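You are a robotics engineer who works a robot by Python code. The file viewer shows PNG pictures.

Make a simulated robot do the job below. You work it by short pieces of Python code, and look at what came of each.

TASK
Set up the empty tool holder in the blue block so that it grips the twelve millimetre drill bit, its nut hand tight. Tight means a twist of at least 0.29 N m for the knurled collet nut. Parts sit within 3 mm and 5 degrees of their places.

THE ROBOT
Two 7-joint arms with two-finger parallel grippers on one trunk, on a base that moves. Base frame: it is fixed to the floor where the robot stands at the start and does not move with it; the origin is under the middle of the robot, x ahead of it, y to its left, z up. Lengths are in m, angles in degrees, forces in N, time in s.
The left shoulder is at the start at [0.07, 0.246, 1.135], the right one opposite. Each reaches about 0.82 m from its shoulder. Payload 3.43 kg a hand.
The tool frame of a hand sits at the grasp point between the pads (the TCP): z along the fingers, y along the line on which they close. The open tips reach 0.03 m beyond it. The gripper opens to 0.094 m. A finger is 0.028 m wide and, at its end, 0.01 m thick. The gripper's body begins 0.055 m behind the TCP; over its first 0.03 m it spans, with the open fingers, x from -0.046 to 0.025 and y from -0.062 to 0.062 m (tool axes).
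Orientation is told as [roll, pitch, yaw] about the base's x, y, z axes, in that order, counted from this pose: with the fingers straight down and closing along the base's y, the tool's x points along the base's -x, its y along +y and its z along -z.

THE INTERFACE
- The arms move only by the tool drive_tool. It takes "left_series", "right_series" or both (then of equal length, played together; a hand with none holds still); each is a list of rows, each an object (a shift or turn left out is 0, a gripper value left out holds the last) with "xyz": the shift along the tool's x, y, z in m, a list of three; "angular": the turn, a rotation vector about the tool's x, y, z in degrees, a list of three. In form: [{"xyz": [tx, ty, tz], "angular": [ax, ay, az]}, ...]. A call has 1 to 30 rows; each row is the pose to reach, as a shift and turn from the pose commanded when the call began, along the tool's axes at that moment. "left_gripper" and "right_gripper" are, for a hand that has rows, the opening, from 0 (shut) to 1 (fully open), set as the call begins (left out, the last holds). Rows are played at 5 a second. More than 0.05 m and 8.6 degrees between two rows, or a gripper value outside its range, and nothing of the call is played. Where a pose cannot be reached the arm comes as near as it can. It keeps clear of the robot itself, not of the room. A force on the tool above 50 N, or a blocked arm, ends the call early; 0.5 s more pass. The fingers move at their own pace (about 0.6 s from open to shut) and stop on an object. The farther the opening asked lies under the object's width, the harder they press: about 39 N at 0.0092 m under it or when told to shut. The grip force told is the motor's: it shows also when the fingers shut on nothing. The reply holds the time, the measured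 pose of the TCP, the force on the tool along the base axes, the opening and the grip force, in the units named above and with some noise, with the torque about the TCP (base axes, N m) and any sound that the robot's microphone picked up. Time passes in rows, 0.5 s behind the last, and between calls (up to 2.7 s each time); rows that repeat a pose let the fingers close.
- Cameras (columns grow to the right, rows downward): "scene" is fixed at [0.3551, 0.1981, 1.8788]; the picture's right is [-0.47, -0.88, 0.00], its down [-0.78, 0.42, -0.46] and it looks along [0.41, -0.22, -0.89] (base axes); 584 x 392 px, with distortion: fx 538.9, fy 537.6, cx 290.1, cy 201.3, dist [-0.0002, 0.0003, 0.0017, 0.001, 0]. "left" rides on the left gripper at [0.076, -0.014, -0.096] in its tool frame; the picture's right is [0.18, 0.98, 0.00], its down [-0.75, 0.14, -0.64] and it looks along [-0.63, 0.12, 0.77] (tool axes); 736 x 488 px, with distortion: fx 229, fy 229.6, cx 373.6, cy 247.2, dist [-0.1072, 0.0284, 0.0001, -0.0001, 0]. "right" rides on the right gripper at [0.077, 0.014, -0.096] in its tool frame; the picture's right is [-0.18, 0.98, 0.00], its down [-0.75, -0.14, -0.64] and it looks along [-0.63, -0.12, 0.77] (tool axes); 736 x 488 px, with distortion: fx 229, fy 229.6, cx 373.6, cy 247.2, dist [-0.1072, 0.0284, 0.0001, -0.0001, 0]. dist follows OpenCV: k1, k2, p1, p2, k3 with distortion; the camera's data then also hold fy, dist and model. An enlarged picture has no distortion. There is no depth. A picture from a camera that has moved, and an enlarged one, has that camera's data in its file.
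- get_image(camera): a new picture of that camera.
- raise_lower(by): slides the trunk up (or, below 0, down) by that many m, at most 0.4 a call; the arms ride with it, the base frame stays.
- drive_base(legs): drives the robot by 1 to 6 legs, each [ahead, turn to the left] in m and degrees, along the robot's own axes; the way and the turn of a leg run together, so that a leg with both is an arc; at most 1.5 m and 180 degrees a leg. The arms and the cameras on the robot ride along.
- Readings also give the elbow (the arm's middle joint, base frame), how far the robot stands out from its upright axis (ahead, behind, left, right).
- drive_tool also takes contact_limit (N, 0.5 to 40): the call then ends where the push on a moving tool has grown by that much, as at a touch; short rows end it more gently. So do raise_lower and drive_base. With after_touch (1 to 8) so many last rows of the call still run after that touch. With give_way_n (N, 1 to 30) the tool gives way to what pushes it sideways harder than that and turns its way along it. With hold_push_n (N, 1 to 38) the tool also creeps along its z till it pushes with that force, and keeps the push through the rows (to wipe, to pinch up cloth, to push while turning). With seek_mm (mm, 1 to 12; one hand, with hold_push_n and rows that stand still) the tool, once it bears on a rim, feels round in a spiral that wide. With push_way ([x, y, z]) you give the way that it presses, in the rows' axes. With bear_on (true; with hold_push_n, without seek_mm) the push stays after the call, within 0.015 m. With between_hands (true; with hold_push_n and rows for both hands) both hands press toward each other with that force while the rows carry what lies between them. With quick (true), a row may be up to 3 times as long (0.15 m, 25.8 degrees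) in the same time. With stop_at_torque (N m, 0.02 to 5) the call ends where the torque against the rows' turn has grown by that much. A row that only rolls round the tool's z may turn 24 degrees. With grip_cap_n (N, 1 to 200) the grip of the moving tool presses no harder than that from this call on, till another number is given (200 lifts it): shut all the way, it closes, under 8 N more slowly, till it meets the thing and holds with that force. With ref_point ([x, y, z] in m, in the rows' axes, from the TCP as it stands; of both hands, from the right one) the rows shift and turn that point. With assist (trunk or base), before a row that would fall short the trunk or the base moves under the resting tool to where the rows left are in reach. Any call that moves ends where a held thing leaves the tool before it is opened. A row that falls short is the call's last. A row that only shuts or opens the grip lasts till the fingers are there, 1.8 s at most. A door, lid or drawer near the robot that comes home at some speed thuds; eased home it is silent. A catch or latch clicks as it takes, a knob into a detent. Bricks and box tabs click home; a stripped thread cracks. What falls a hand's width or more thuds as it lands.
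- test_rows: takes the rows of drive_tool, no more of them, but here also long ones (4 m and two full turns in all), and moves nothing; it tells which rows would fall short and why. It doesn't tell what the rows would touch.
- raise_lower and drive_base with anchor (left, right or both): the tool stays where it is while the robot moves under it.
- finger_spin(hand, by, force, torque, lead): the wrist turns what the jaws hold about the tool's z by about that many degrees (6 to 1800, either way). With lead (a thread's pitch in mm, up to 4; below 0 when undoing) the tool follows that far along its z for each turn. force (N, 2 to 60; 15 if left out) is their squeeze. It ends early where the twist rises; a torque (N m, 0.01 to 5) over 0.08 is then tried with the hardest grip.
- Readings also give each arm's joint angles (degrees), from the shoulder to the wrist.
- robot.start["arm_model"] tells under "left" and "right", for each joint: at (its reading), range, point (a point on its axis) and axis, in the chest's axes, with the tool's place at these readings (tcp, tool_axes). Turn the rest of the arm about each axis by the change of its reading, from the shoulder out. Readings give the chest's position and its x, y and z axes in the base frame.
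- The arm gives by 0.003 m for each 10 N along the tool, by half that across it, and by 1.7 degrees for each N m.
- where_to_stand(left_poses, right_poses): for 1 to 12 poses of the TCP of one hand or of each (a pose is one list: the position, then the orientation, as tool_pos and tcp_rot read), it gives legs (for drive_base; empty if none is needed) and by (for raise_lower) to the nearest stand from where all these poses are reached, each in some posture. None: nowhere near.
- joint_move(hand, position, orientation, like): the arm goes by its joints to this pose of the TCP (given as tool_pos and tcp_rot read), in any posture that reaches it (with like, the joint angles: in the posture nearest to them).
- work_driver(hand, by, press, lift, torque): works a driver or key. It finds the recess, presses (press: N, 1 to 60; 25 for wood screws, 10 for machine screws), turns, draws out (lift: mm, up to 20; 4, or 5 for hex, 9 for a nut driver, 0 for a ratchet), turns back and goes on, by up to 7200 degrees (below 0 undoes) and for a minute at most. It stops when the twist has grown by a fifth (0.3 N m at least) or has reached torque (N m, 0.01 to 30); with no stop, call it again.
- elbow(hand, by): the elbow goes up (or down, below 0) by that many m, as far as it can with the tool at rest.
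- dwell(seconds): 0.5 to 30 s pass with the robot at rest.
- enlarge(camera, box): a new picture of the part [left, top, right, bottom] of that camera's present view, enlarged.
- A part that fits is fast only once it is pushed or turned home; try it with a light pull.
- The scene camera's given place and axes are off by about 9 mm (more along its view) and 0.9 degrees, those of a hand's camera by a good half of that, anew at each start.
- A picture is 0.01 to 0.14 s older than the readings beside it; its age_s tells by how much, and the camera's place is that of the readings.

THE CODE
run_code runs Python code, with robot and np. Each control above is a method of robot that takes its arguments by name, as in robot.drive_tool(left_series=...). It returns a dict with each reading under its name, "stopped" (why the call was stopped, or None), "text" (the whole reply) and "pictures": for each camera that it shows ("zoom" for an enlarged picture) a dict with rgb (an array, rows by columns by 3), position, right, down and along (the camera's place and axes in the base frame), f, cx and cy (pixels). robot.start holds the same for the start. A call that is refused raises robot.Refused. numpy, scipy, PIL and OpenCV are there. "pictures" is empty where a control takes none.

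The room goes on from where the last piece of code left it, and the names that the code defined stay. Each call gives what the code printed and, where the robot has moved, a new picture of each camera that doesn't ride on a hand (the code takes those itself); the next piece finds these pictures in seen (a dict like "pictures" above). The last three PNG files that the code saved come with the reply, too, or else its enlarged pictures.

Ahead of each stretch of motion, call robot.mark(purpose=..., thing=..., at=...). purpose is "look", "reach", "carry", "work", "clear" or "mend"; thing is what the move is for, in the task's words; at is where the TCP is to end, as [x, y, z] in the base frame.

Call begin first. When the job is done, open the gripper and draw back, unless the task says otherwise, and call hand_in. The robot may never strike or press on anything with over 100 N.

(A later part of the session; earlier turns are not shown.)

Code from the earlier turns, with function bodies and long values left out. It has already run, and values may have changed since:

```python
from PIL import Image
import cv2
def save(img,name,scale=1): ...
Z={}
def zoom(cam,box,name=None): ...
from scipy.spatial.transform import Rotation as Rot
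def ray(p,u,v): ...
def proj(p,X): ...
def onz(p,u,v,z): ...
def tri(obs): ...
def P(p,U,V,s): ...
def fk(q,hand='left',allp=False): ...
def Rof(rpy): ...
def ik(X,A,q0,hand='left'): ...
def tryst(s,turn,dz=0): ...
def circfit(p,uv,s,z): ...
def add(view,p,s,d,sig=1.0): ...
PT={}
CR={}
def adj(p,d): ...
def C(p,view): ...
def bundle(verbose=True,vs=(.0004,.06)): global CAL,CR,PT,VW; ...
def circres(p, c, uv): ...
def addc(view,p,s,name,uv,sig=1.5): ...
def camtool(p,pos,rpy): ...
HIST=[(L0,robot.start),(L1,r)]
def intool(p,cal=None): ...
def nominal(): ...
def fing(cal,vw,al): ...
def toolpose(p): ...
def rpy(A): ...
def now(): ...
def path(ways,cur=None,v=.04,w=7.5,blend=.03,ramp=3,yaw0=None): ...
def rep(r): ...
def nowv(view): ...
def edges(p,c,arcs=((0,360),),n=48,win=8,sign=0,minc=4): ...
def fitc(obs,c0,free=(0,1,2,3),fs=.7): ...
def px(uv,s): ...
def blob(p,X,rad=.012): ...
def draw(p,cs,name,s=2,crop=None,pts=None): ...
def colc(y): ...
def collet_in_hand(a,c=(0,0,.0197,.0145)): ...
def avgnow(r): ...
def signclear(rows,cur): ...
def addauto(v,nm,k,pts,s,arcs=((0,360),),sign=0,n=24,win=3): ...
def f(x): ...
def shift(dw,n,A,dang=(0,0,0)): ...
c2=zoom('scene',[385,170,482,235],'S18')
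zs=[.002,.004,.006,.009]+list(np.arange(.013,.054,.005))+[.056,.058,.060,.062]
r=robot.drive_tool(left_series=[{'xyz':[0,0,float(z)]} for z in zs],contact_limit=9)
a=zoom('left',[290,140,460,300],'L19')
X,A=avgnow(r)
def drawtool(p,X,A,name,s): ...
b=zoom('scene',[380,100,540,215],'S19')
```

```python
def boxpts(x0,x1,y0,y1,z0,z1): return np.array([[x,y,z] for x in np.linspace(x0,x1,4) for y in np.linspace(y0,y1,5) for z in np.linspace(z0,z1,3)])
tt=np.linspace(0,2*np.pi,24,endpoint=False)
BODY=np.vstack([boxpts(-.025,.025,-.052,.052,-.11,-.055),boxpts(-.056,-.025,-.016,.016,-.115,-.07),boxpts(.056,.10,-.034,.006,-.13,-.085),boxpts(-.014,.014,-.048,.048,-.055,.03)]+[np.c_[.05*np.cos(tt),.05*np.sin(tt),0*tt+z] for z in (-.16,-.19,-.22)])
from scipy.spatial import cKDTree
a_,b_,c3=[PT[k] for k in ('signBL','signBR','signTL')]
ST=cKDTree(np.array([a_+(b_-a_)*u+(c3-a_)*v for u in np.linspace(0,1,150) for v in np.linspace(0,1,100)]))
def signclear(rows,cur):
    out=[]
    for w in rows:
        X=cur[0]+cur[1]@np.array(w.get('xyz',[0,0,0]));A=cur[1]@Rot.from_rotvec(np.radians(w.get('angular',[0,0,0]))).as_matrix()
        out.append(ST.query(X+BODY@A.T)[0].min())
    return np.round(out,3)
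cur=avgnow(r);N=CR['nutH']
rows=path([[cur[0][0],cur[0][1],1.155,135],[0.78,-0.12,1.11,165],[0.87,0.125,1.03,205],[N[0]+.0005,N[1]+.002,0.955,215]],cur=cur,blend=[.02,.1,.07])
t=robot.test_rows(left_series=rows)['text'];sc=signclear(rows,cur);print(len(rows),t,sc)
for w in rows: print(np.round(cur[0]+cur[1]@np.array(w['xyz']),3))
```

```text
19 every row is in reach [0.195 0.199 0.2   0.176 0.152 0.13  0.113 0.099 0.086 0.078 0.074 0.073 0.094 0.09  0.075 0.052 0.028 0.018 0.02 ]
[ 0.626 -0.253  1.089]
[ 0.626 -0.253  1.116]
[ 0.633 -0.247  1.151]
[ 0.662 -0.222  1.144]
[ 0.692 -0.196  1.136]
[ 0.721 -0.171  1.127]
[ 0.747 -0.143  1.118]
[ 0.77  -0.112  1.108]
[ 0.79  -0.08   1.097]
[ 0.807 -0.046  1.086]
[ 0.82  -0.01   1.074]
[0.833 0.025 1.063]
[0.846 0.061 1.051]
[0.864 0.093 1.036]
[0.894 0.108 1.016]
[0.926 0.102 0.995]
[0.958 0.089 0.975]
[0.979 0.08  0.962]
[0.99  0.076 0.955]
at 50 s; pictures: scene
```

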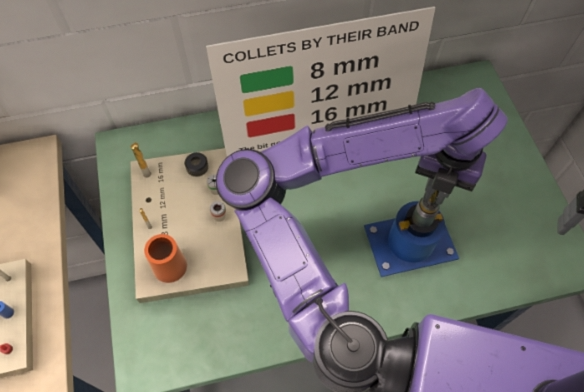

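```python
rows=path([[cur[0][0],cur[0][1],1.16,135],[0.78,-0.12,1.11,165],[0.875,0.135,1.03,205],[N[0]+.0005,N[1]+.002,0.955,215]],cur=cur,blend=[.02,.1,.07],ramp=4)
t=robot.test_rows(left_series=rows)['text'];sc=signclear(rows,cur);print(len(rows),t,sc)
if 'every row' in t and sc.min()>.015:
    robot.mark(purpose='clear',thing='twelve millimetre drill bit',at=[0.625,-0.251,1.15])
    r=robot.drive_tool(left_series=[{}],left_gripper=0.72);print(r['stopped'],r['left_width'])
    zoom('left',[290,140,460,300],'L20')
    robot.mark(purpose='reach',thing='knurled collet nut',at=[N[0],N[1],0.913])
    r=robot.drive_tool(left_series=rows);rep(r)
    L21=robot.get_image(camera='left')['pictures']['left'];HIST.append((L21,r))
    a=zoom('left',[295,120,455,235],'L21');b=zoom('right',[490,80,720,235],'R21');zoom('scene',[385,165,482,230],'S21')
    save(L21['rgb'],'l.png',2);save(a['rgb'],'a.png',2);save(b['rgb'],'b.png',2)
```

```text
21 every row is in reach [0.195 0.198 0.202 0.194 0.171 0.148 0.128 0.111 0.098 0.086 0.078 0.074 0.072 0.089 0.095 0.085 0.067 0.04  0.023 0.018 0.02 ]
None 0.068
stopped: None
time: 55.9
left_tool_pos: [0.9908, 0.0766, 0.9525]
left_tcp_rot: [-0.2, -0.2, -145.3]
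left_ft_force: [-0.1, 0.7, 0.6]
left_moment: [0.05, -0.02, 0.0]
left_width: 0.068
left_gripper_force: 0.0
left_joint angles: [103.9, 84.5, 75.2, 70.6, 56.5, 109.2, 28.4]
left_elbow: [0.6845, 0.2123, 1.1476]
left joints allow a turn about the tool's z of: [200.0, -140.0]
chest position: [0.2293, -0.0891, 1.1394]
cam-based [0.991  0.0778 0.9547] [  -0.2637   -0.3041 -145.373 ]
at 56 s; pictures: scene, l.png, a.png, b.png
```

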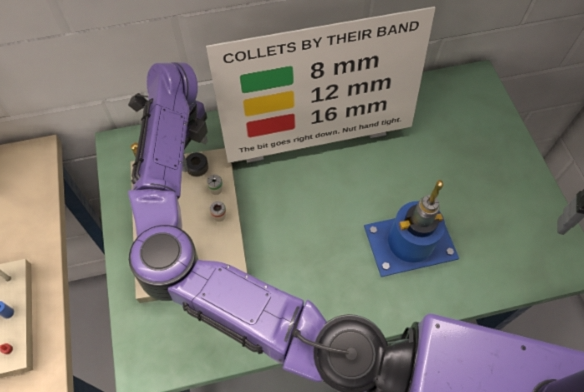

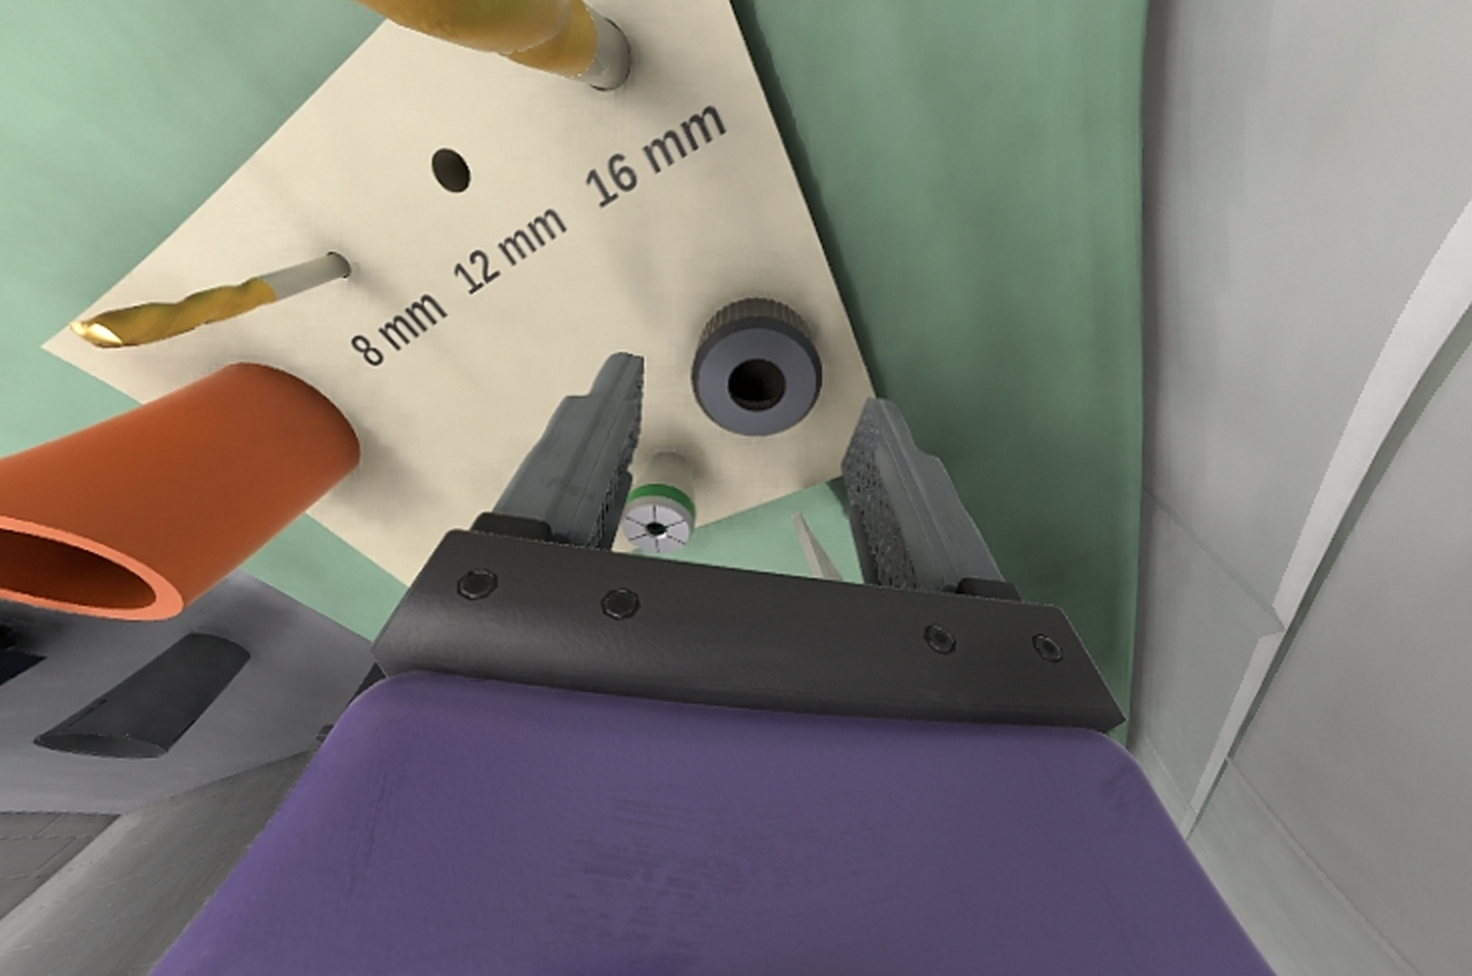

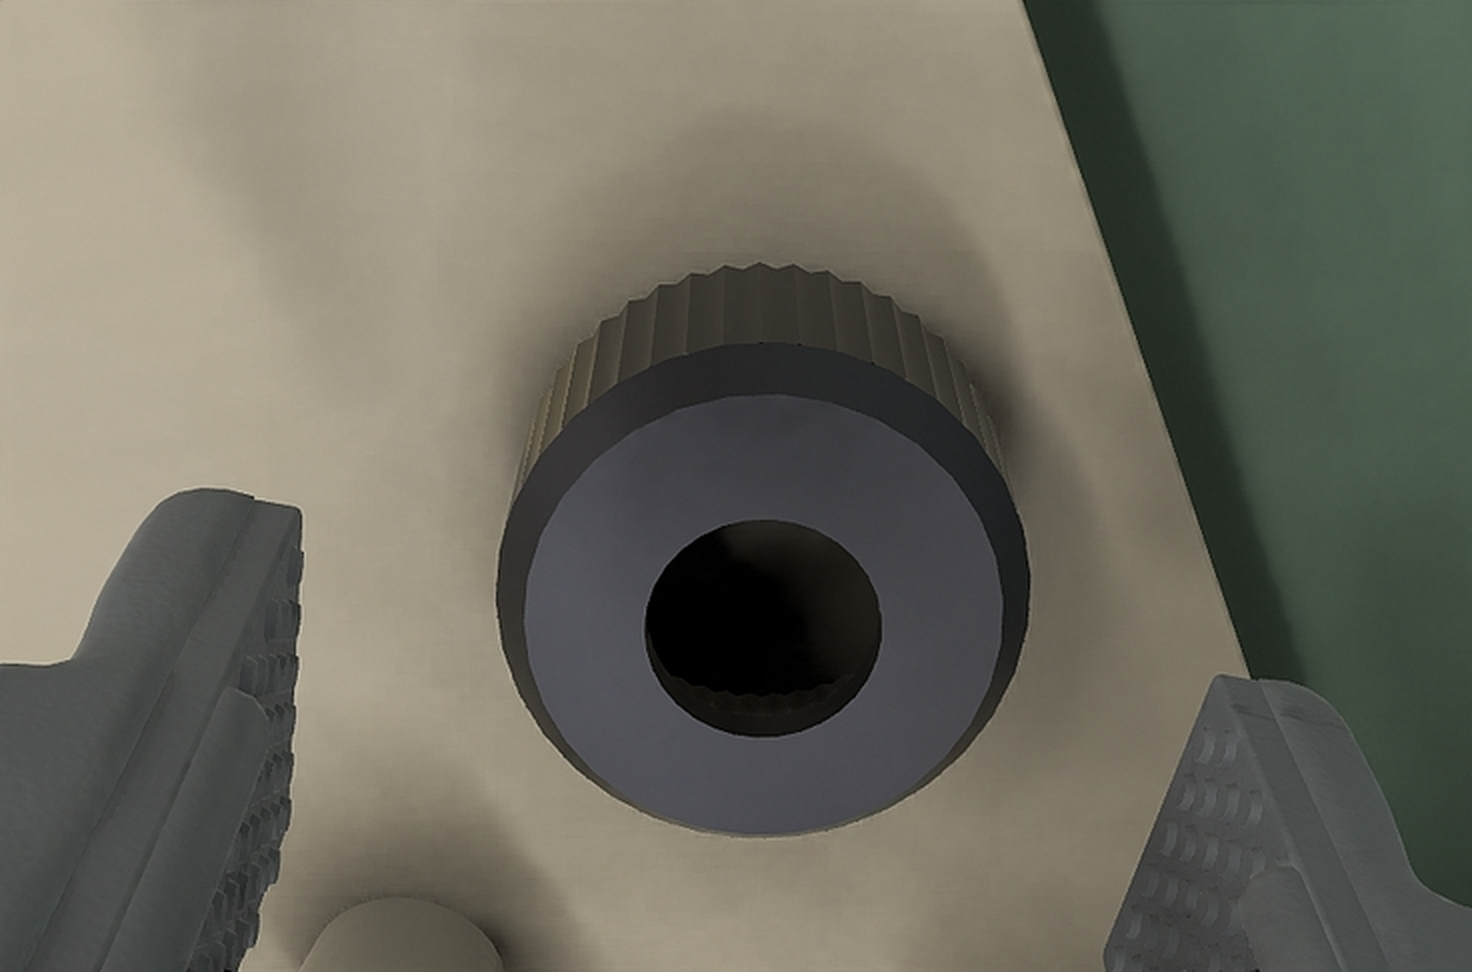

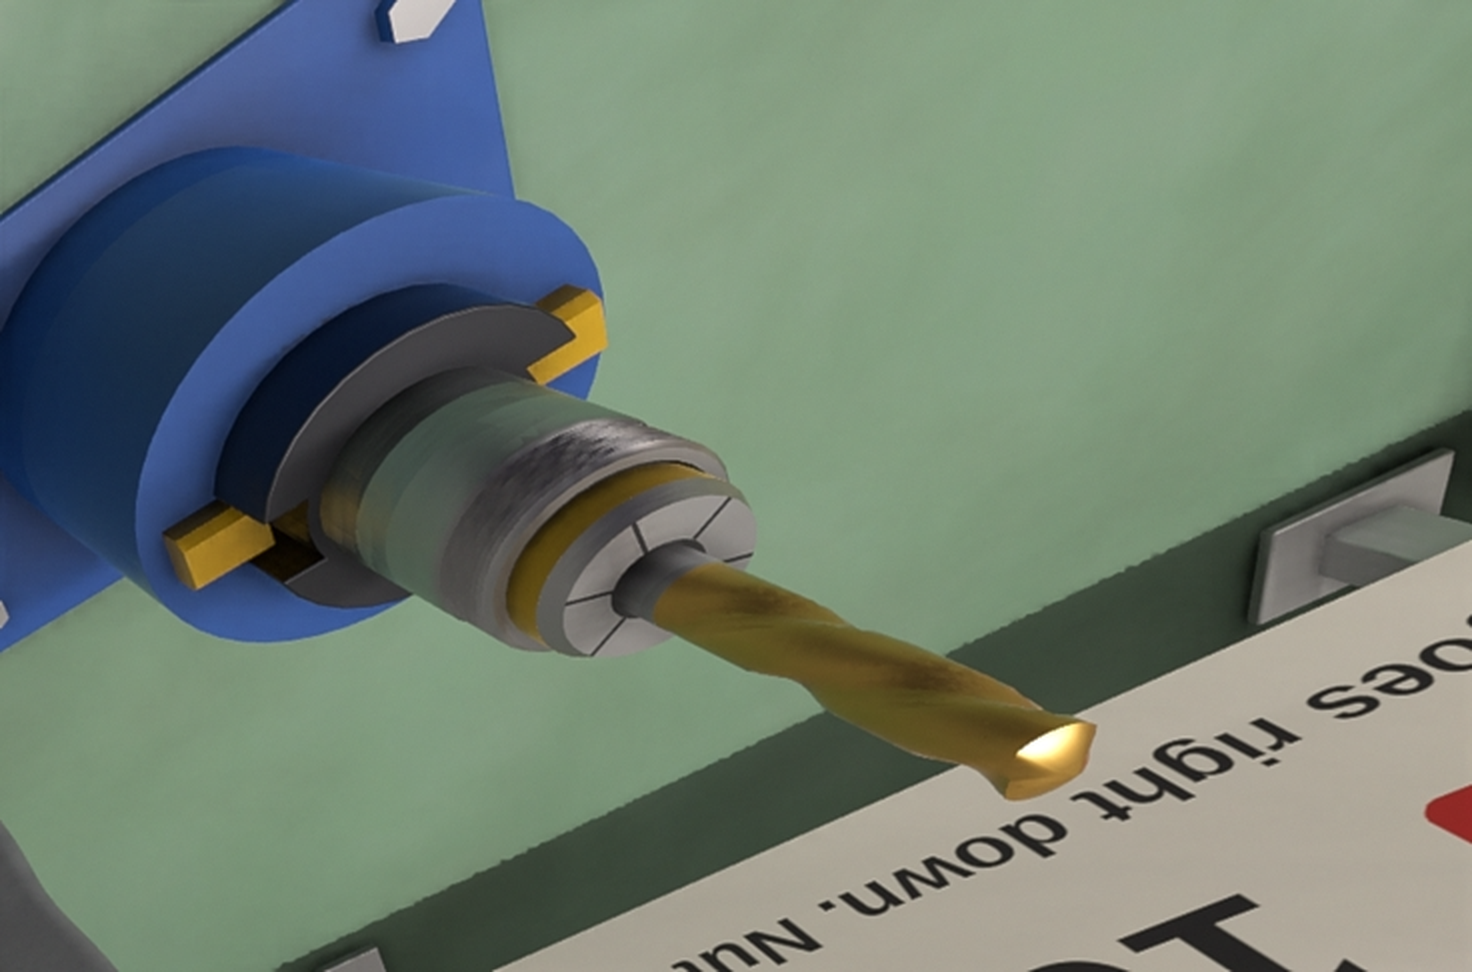

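```python
addauto('L21','L21','nutH',[(645,628),(763,519),(882,628),(763,738)],2,sign=1)
addauto('R21','R21','blk',None,2,arcs=((115,235),(275,320)),win=5)
add('L21',L21,2,{'grn':(656,528),'d12b':(450,170)},.7)
bundle(False,vs=(.0007,.07));X,A=nowv('L21');print(X,rpy(A),A.T@(CR['nutH'][:3]-X))
K=CR['colT'];pr=C(Z['R21'],'R21');ps=C(Z['S21'],'S')
cs=[[K[0],K[1],1.090,.006],[K[0],K[1],1.094,.0002],list(K)]
draw(pr,cs,'a.png',3,(700,600,1800,1300));draw(ps,cs,'b.png',2.5)
```

```text
L21 nutH (array([0.9891, 0.0729, 0.8949, 0.0109]), 0.08, 24)
R21 blk (array([ 0.6252, -0.2519,  0.934 ,  0.0478]), 0.09, 11)
rms 0.5915006163106035
S [ 7.8399  3.4627 -6.6971] [0.6298 0.4069 0.1412] sd [1.43 1.28 1.11] [0.07 0.07 0.05]
L [-1.1168  3.1582  2.2537] [-0.0135  0.021  -0.1861] sd [0.28 0.41 0.71] [0.06 0.05 0.06]
R [ 7.7181 -0.5253  3.9227] [-0.1542  0.3785  0.0467] sd [0.77 0.84 0.8 ] [0.07 0.1  0.08]
bh [ 0.6256 -0.2514  0.9342  0.0236] [0.37 0.37 0.82 0.06]
blk [ 0.6256 -0.2514  0.9341  0.0479] [0.37 0.37 0.82 0.07]
colT [ 0.6251 -0.251   1.0213  0.0145] [0.37 0.38 0.82 0.05]
hIn [0.8004 0.2159 1.0369 0.0164] [0.4  0.43 0.8  0.08]
hM [ 0.6251 -0.2509  1.0093  0.0164] [0.38 0.38 0.83 0.05]
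nutH [0.9893 0.0735 0.8952 0.0109] [0.44 0.42 0.81 0.03]
redT [0.8556 0.0814 0.9104 0.0145] [0.39 0.38 0.81 0.09]
yelT [0.7967 0.0896 0.9104 0.0145] [0.33 0.34 0.81 0.05]
[0.991  0.0781 0.9543] [  -0.2638   -0.3026 -145.3686] [-0.0037  0.0031  0.0592]
at 56 s; pictures: a.png, b.png
```

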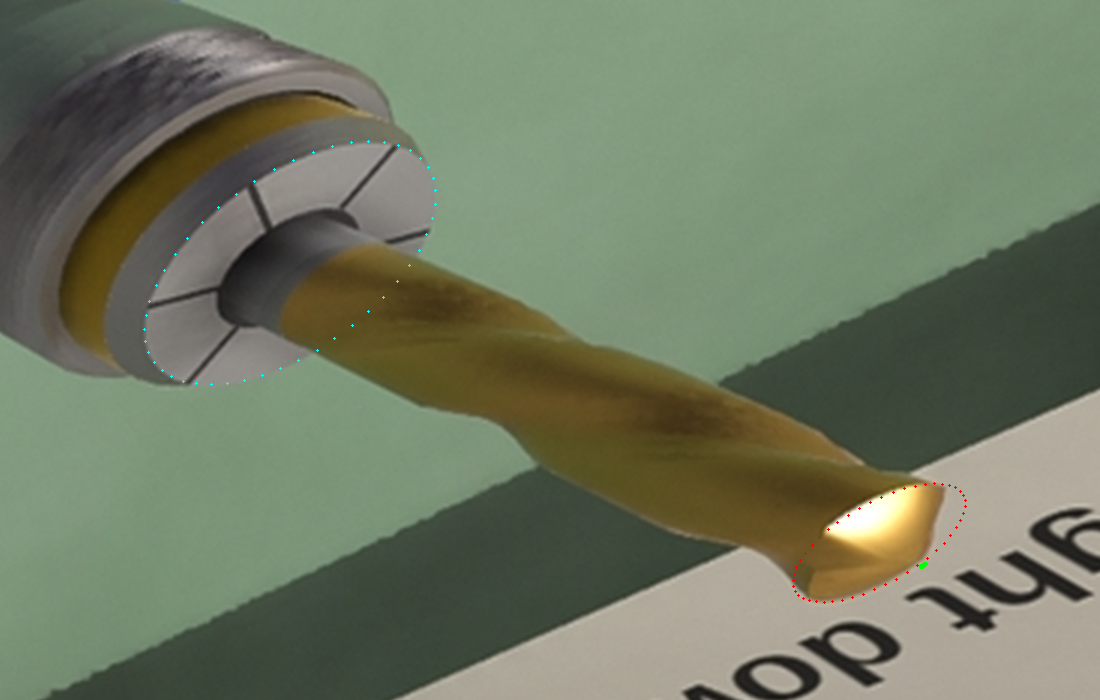

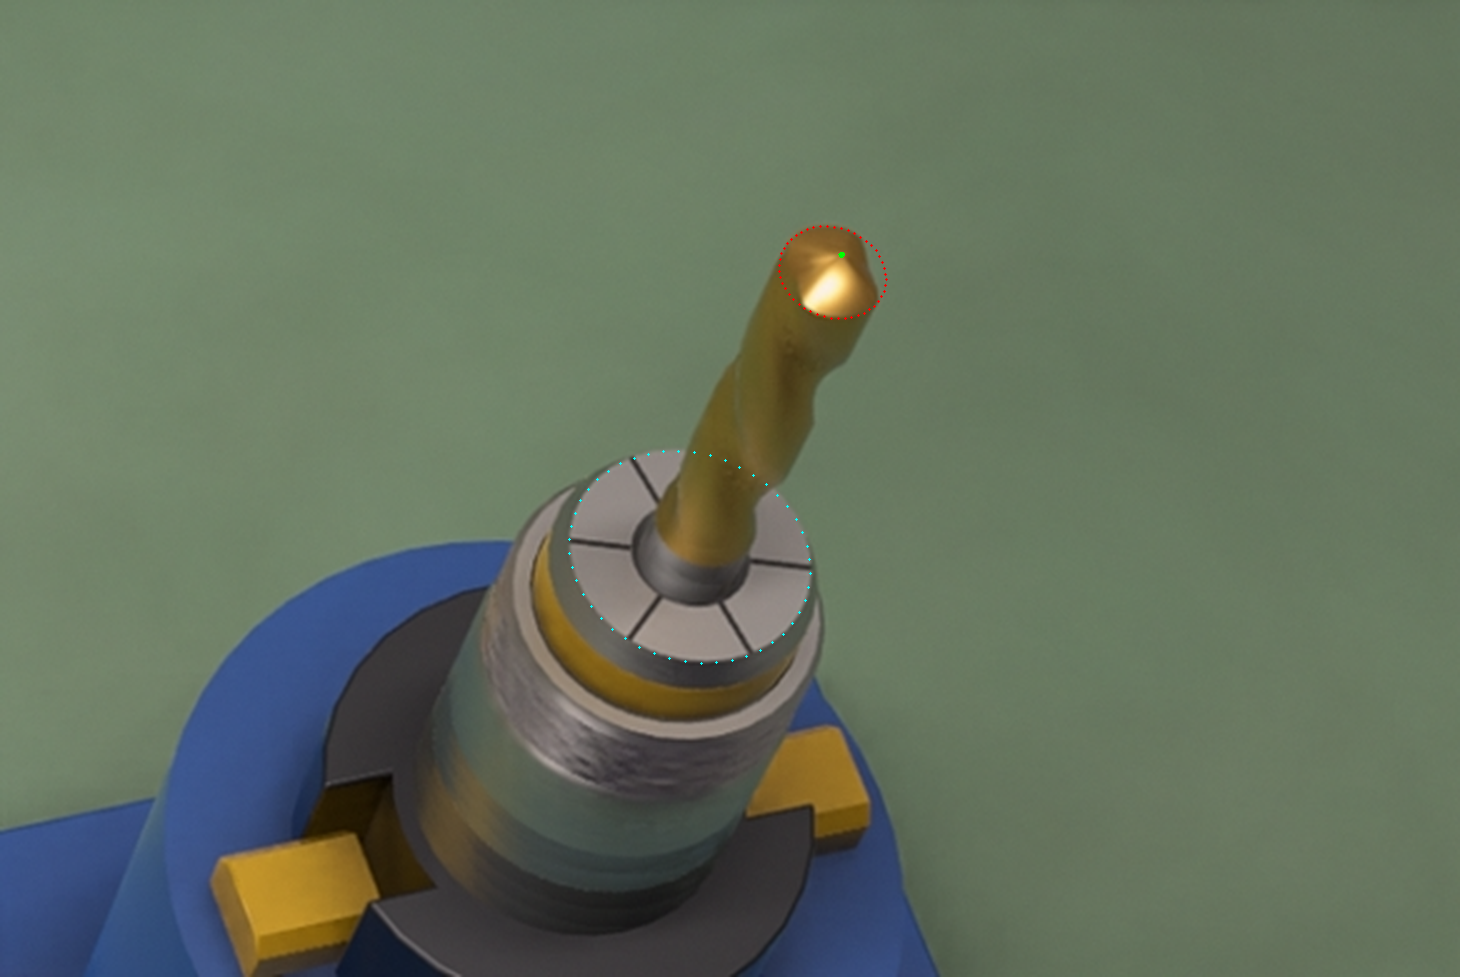

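```python
N=CR['nutH'];cur=nowv('L21')
rows=path([[N[0]+.0002,N[1]+.0005,.93,214.7],[N[0]+.0002,N[1]+.0005,N[2]+.0172,214.7]],cur=cur,v=.013,ramp=2,yaw0=215,blend=.008);print(signclear(rows,cur))
r=robot.drive_tool(left_series=rows);rep(r)
a=zoom('left',[295,140,455,265],'L22');HIST.append((a,r))
def nut_in_hand(a,c=(0,0,.0172,.01092)):
    p=intool(a);c=np.array(c);c[3]=CR['nutH'][3]
    for win in (14,4): c,e_,n=fitc([(p,edges(p,c,win=win,sign=1,minc=2))],c,(0,1,2))
    return c,e_,n
c=nut_in_hand(a);print(c);draw(intool(a),[c[0]],'a.png')
```

```text
[0.022 0.022 0.021 0.021 0.021]
stopped: None
time: 57.3
left_tool_pos: [0.9908, 0.0737, 0.9125]
left_tcp_rot: [0.3, 0.1, -144.7]
left_ft_force: [0.2, 0.0, -0.4]
left_moment: [0.0, -0.01, 0.02]
left_width: 0.068
left_gripper_force: 0.1
left_joint angles: [99.7, 84.0, 72.8, 70.7, 62.8, 99.8, 33.8]
left_elbow: [0.6897, 0.2129, 1.1412]
left joints allow a turn about the tool's z of: [200.0, -130.0]
chest position: [0.2293, -0.0889, 1.1394]
cam-based [0.9915 0.0744 0.9137] [   0.2122    0.1071 -144.8854]
(array([-0.0013, -0.0008,  0.0189,  0.0109]), 0.12, 48)
at 57 s; pictures: scene, a.png
```

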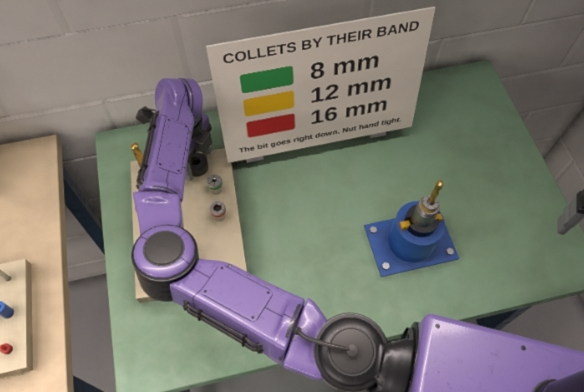

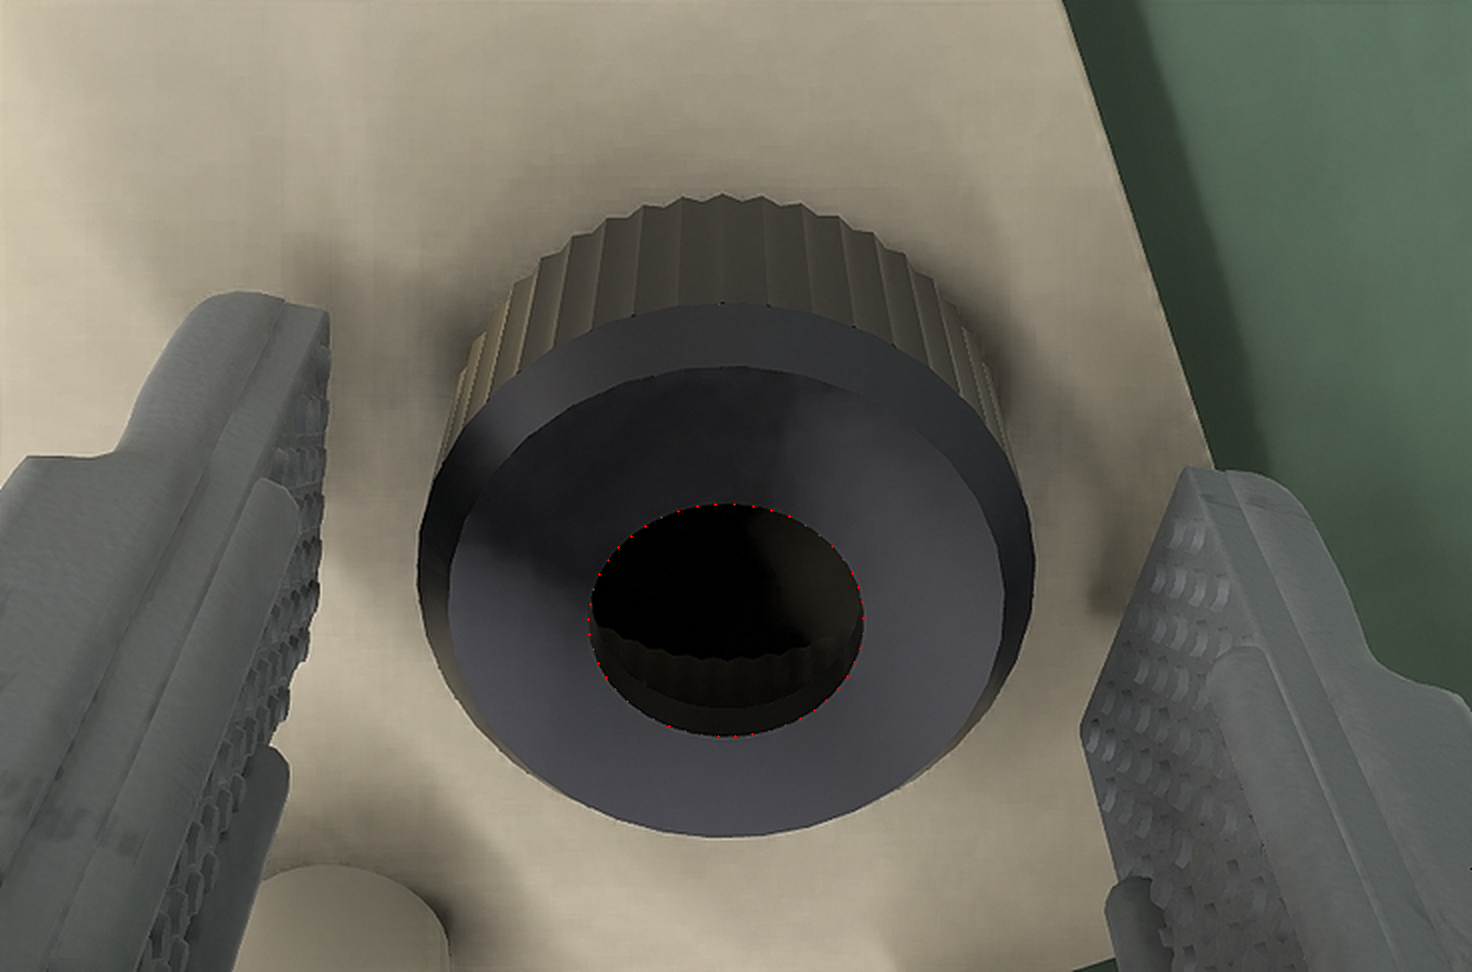

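```python
r=robot.drive_tool(left_series=[{'xyz':[-.0013,-.0007,.0013],'angular':(Rof([0,0,215]).T@np.array([-.2,-.1,0])).tolist()}],left_gripper=0.0,grip_cap_n=25);rep(r)
a=zoom('left',[295,140,455,265],'L23');HIST.append((a,r));c=nut_in_hand(a);print(c)
n0=c[0];draw(intool(a),[n0,[n0[0],n0[1],n0[2]+.0268,.0252],[n0[0],n0[1],n0[2]+.005,n0[3]]],'a.png')
cur=avgnow(r);X=cur[0];K=CR['colT']
for yw in (215,270):
    rows=path([[X[0],X[1]+.002,1.0,215],[0.87,0.11,1.06,215+(yw-215)*.15],[0.78,-0.13,1.15,215+(yw-215)*.6],[K[0],K[1],1.153,yw]],cur=cur,blend=[.04,.07,.1],v=.036,ramp=4,yaw0=215)
    print(len(rows),robot.test_rows(left_series=rows)['text'],signclear(rows,cur))
```

```text
stopped: None
time: 58.5
left_tool_pos: [0.9892, 0.0737, 0.9109]
left_tcp_rot: [0.4, 0.1, -144.8]
left_ft_force: [-0.1, 0.2, -0.2]
left_moment: [0.01, -0.01, -0.02]
left_width: 0.0494
left_gripper_force: 22.4
left_joint angles: [99.7, 84.6, 72.8, 71.7, 62.8, 99.4, 34.4]
left_elbow: [0.6855, 0.2132, 1.1411]
left joints allow a turn about the tool's z of: [200.0, -130.0]
chest position: [0.2295, -0.0887, 1.1394]
cam-based [0.9884 0.0726 0.9121] [   0.3354   -0.009  -144.8784]
(array([ 0.001 , -0.    ,  0.0168,  0.0109]), 0.04, 47)
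22 every row is in reach [0.021 0.02  0.017 0.016 0.029 0.051 0.071 0.084 0.093 0.099 0.104 0.108 0.114 0.124 0.137 0.152 0.17  0.19  0.21  0.226 0.236 0.241]
22 every row is in reach [0.021 0.02  0.017 0.017 0.03  0.05  0.072 0.084 0.09  0.095 0.1   0.105 0.112 0.121 0.134 0.15  0.168 0.188 0.208 0.223 0.233 0.238]
at 59 s; pictures: scene, a.png
```

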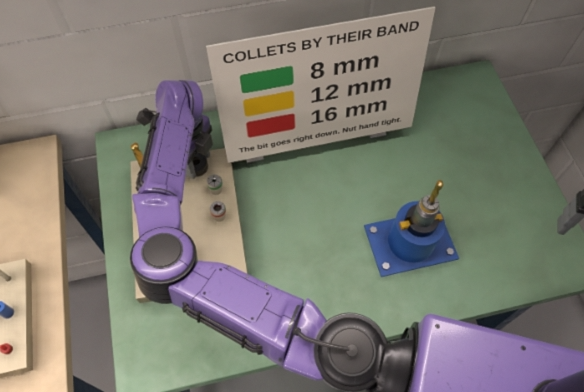

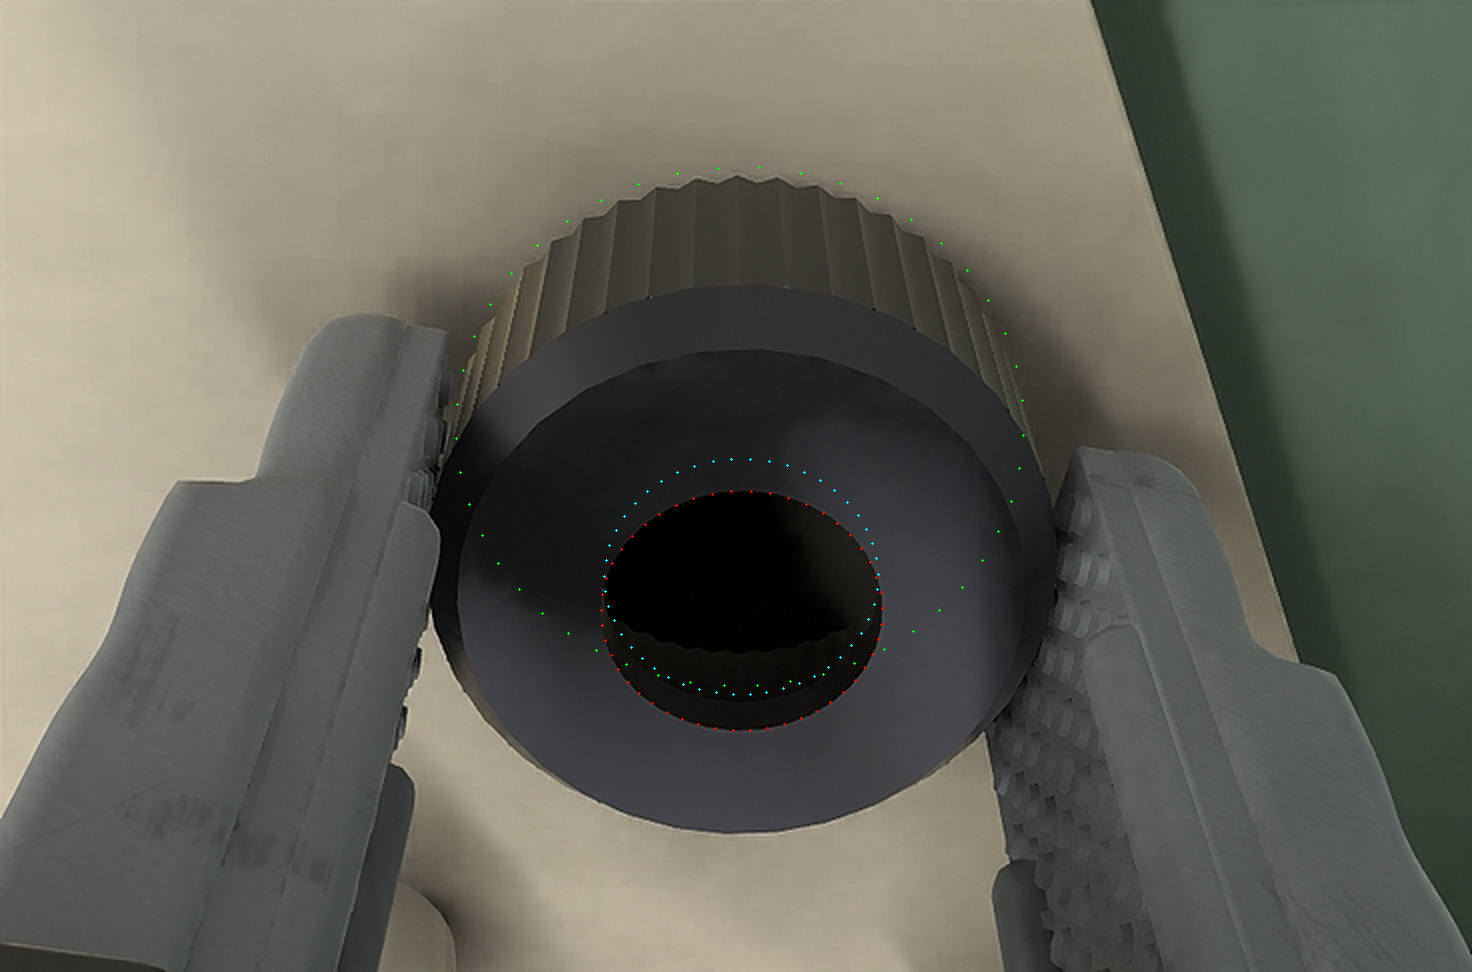

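```python
for q in ([104.7,46.6,107.5,112.9,53.9,144.7,7.8],[83.9,49.1,112.8,122.2,44.1,137.6,13.7]):
    x,a,ps=fk(np.array(q),allp=True)
    for i in (3,4,5): d=ps[i]-x;print(i,round(np.hypot(*d[:2]),3),round(d[2],3),round(np.degrees(np.arctan2(d[1],d[0]))-43))
for yw in (190,):
    rows=path([[X[0],X[1]+.002,1.0,215],[0.87,0.11,1.06,215],[0.78,-0.13,1.15,200],[K[0],K[1],1.153,yw]],cur=cur,blend=[.04,.07,.1],v=.036,ramp=4,yaw0=215)
    print(len(rows),robot.test_rows(left_series=rows)['text'],signclear(rows,cur))
    for w in rows: print(np.round(cur[0]+cur[1]@np.array(w['xyz']),3))
```

```text
3 0.309 0.059 70
4 0.212 0.108 65
5 0.0 0.19 -205
3 0.319 0.086 69
4 0.216 0.122 64
5 0.001 0.19 -141
22 every row is in reach [0.021 0.02  0.017 0.016 0.029 0.051 0.071 0.084 0.095 0.101 0.095 0.097 0.102 0.11  0.121 0.135 0.151 0.17  0.189 0.203 0.213 0.217]
[0.989 0.073 0.92 ]
[0.989 0.074 0.938]
[0.989 0.074 0.964]
[0.979 0.078 0.996]
[0.953 0.086 1.018]
[0.923 0.094 1.033]
[0.893 0.095 1.05 ]
[0.867 0.081 1.067]
[0.85  0.055 1.081]
[0.838 0.024 1.092]
[ 0.826 -0.007  1.104]
[ 0.815 -0.037  1.115]
[ 0.802 -0.068  1.126]
[ 0.786 -0.097  1.135]
[ 0.767 -0.125  1.143]
[ 0.745 -0.151  1.148]
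[ 0.72  -0.176  1.151]
[ 0.694 -0.198  1.152]
[ 0.666 -0.219  1.152]
[ 0.646 -0.235  1.153]
[ 0.632 -0.246  1.153]
[ 0.625 -0.251  1.153]
at 59 s; pictures: scene
```

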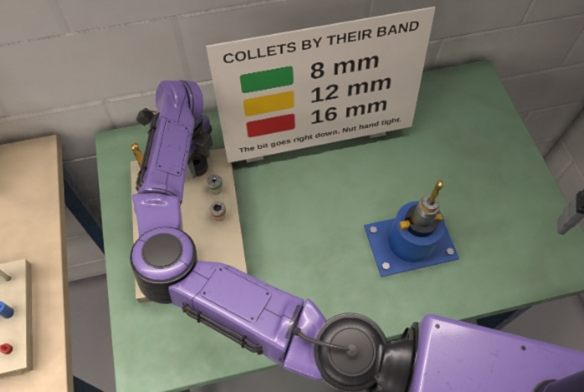

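```python
robot.mark(purpose='carry',thing='knurled collet nut',at=[K[0],K[1],1.052])
rows=path([[X[0],X[1]+.002,1.0,215],[0.87,0.11,1.06,215],[0.78,-0.13,1.15,200],[K[0]-.002,K[1],1.153,190]],cur=cur,blend=[.04,.07,.1],v=.036,ramp=4,yaw0=215)
r=robot.drive_tool(left_series=rows);rep(r)
a=zoom('left',[295,140,455,265],'L24');HIST.append((a,r));c=nut_in_hand(a,n0);print(c)
a=zoom('left',[260,40,490,250],'L24b');b=zoom('right',[490,80,736,260],'R24')
save(a['rgb'],'a.png',2);save(b['rgb'],'b.png',2)
```

```text
stopped: None
time: 63.5
left_tool_pos: [0.6203, -0.2514, 1.1505]
left_tcp_rot: [-0.1, 0.4, -170.2]
left_ft_force: [0.7, 0.1, -1.1]
left_moment: [0.03, 0.01, 0.01]
left_width: 0.0494
left_gripper_force: 22.4
left_joint angles: [106.1, 45.7, 107.3, 113.0, 54.5, 145.4, 67.9]
left_elbow: [0.7326, 0.0366, 1.2083]
left joints allow a turn about the tool's z of: [250.0, -110.0]
chest position: [0.2293, -0.0894, 1.1391]
cam-based [ 0.6214 -0.2515  1.1517] [   0.045     0.4424 -170.2836]
(array([0.0002, 0.0002, 0.0201, 0.0109]), 0.09, 4)
at 63 s; pictures: scene, a.png, b.png
```

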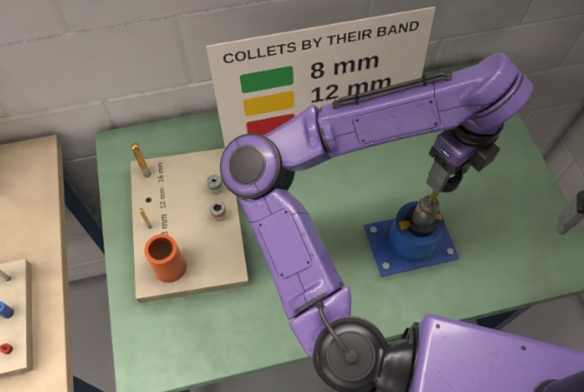

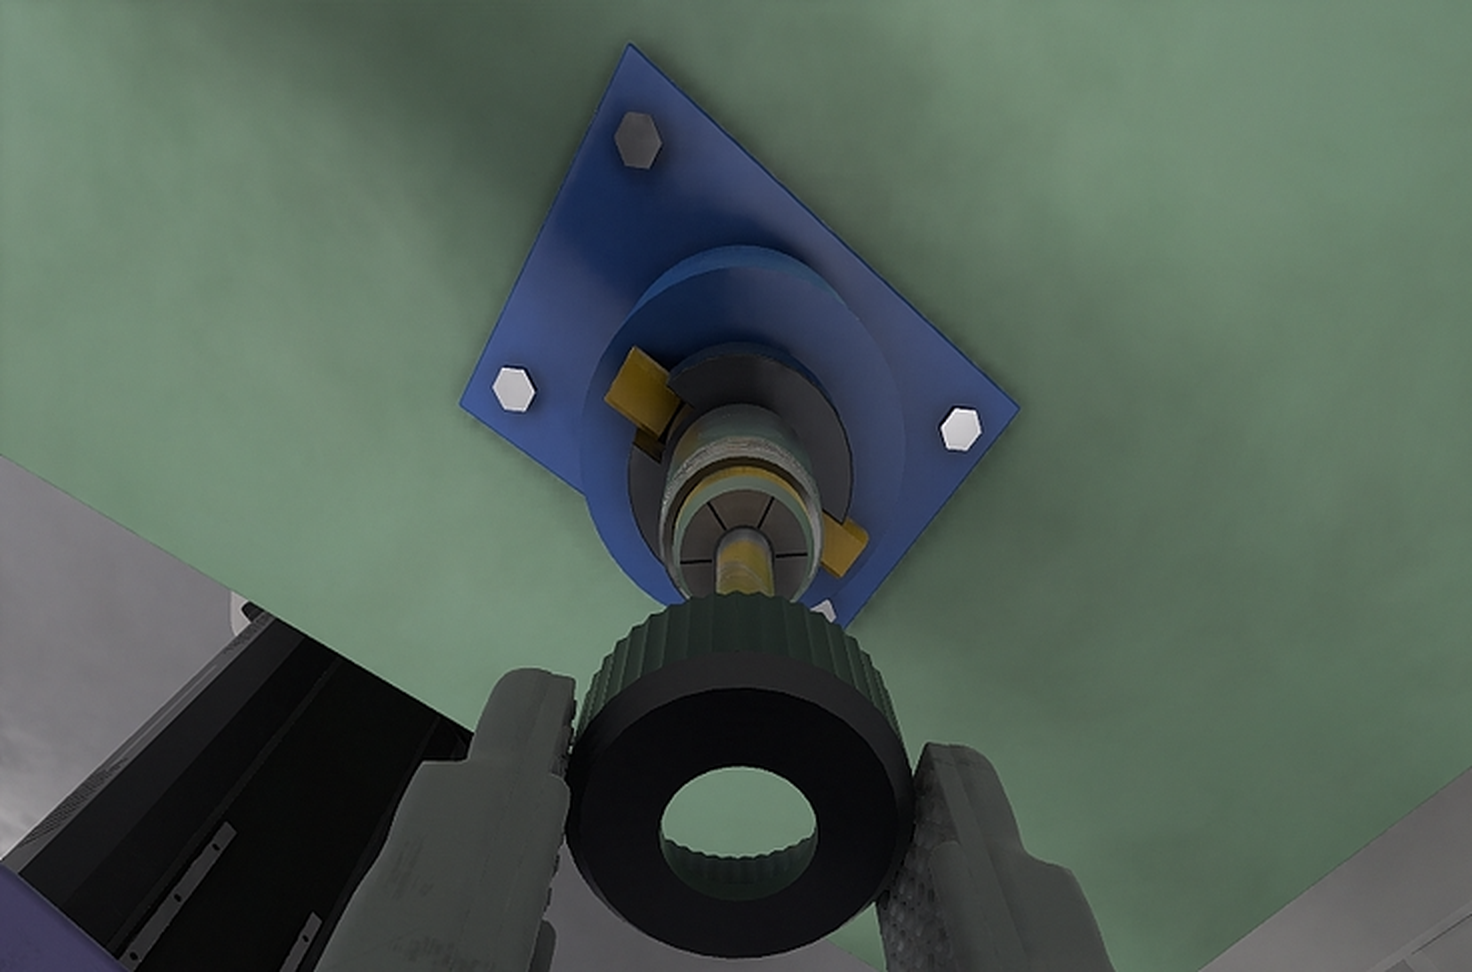

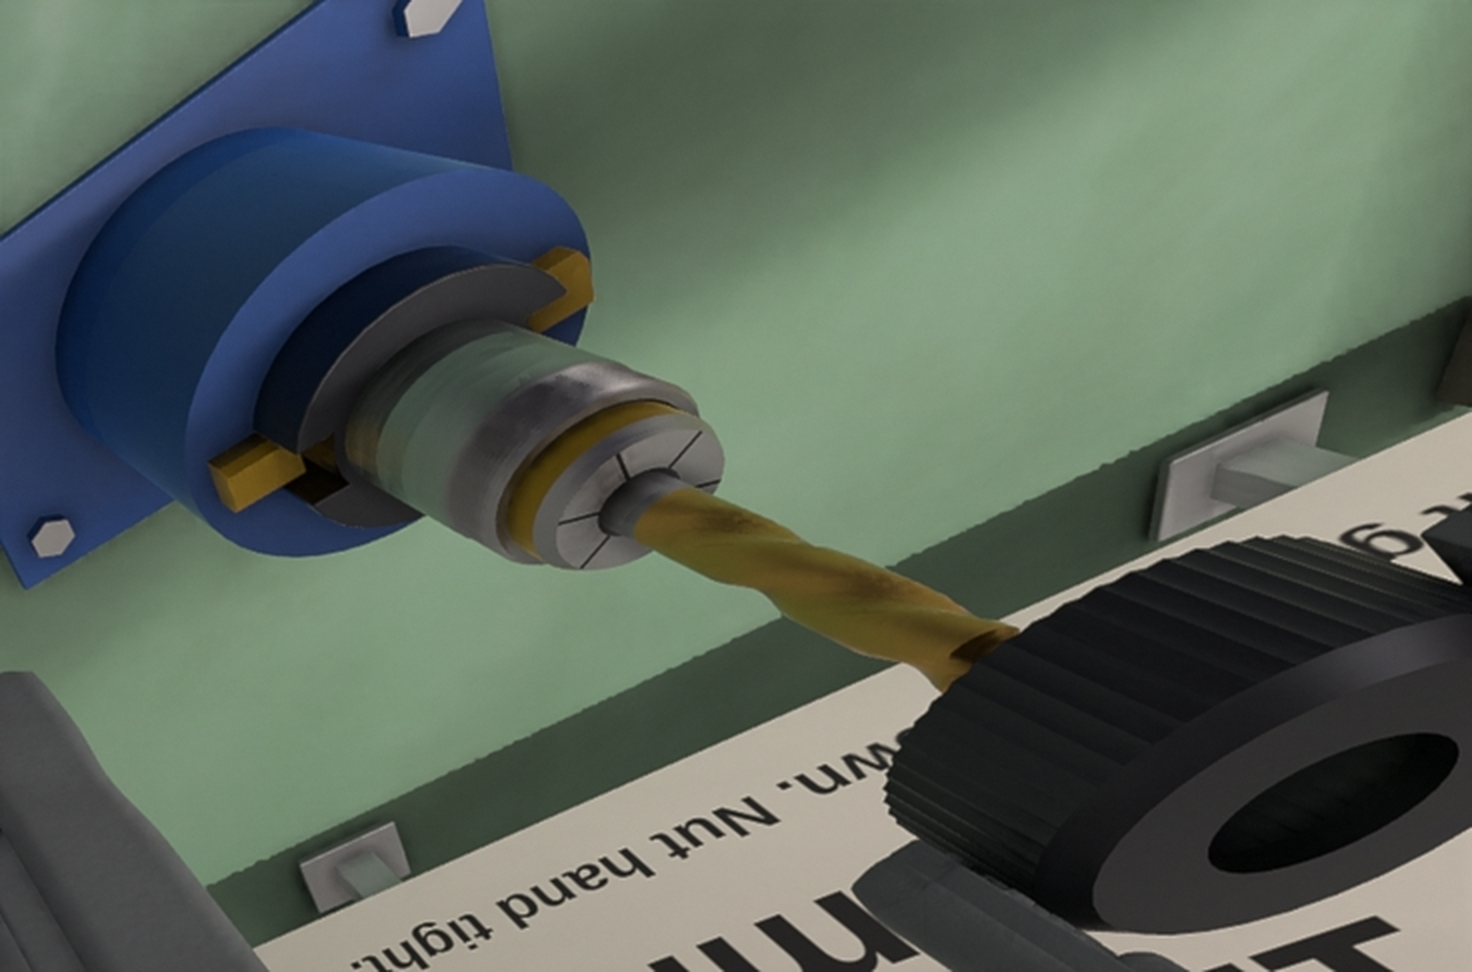

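```python
p=C(Z['L24b'],'L24')
add('L24',Z['L24b'],1,{k:blob(p,PT[k])[0] for k in ('boltNL','boltFR','boltFL')},.7)
add('L24',Z['L24b'],2,{'cornFL':(629,43),'cornFR':(1020,407),'cornNL':(459,404)},.7)
addauto('L24','L24b','colT',[(679,562),(707,501),(742,489),(775,498),(807,554)],2,arcs=((-70,110),))
bundle(False,vs=(.0007,.07));X,A=nowv('L24');print(X,rpy(A),A.T@(CR['colT'][:3]-X))
draw(intool(Z['L24']),[n0,[n0[0],n0[1],n0[2]+.0268,.0252]],'a.png')
```

```text
L24 colT (array([ 0.6258, -0.2521,  1.0213,  0.0145]), 0.02, 10)
rms 0.5872605630030887
S [ 7.5222  3.3835 -6.8308] [0.6325 0.4219 0.1229] sd [1.36 1.25 1.06] [0.06 0.07 0.05]
L [-1.2074  3.2167  2.1822] [ 0.0045  0.0259 -0.1958] sd [0.28 0.4  0.68] [0.05 0.05 0.06]
R [ 7.7338 -0.3063  3.9091] [-0.1576  0.3735  0.0365] sd [0.76 0.82 0.79] [0.07 0.1  0.08]
bh [ 0.6258 -0.2516  0.9342  0.0236] [0.35 0.35 0.81 0.06]
blk [ 0.6258 -0.2515  0.9341  0.0479] [0.35 0.35 0.81 0.07]
colT [ 0.6253 -0.2511  1.0213  0.0145] [0.34 0.35 0.8  0.05]
hIn [0.8005 0.2159 1.0369 0.0164] [0.39 0.43 0.8  0.08]
hM [ 0.6253 -0.251   1.0093  0.0164] [0.35 0.35 0.81 0.05]
nutH [0.9894 0.0735 0.8952 0.0109] [0.43 0.41 0.81 0.03]
redT [0.8557 0.0814 0.9105 0.0145] [0.38 0.37 0.81 0.09]
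yelT [0.7968 0.0896 0.9105 0.0145] [0.33 0.33 0.8  0.05]
[ 0.6209 -0.2508  1.1516] [  -0.0008    0.4601 -170.2923] [0.0033 0.0011 0.1304]
at 63 s; pictures: a.png
```

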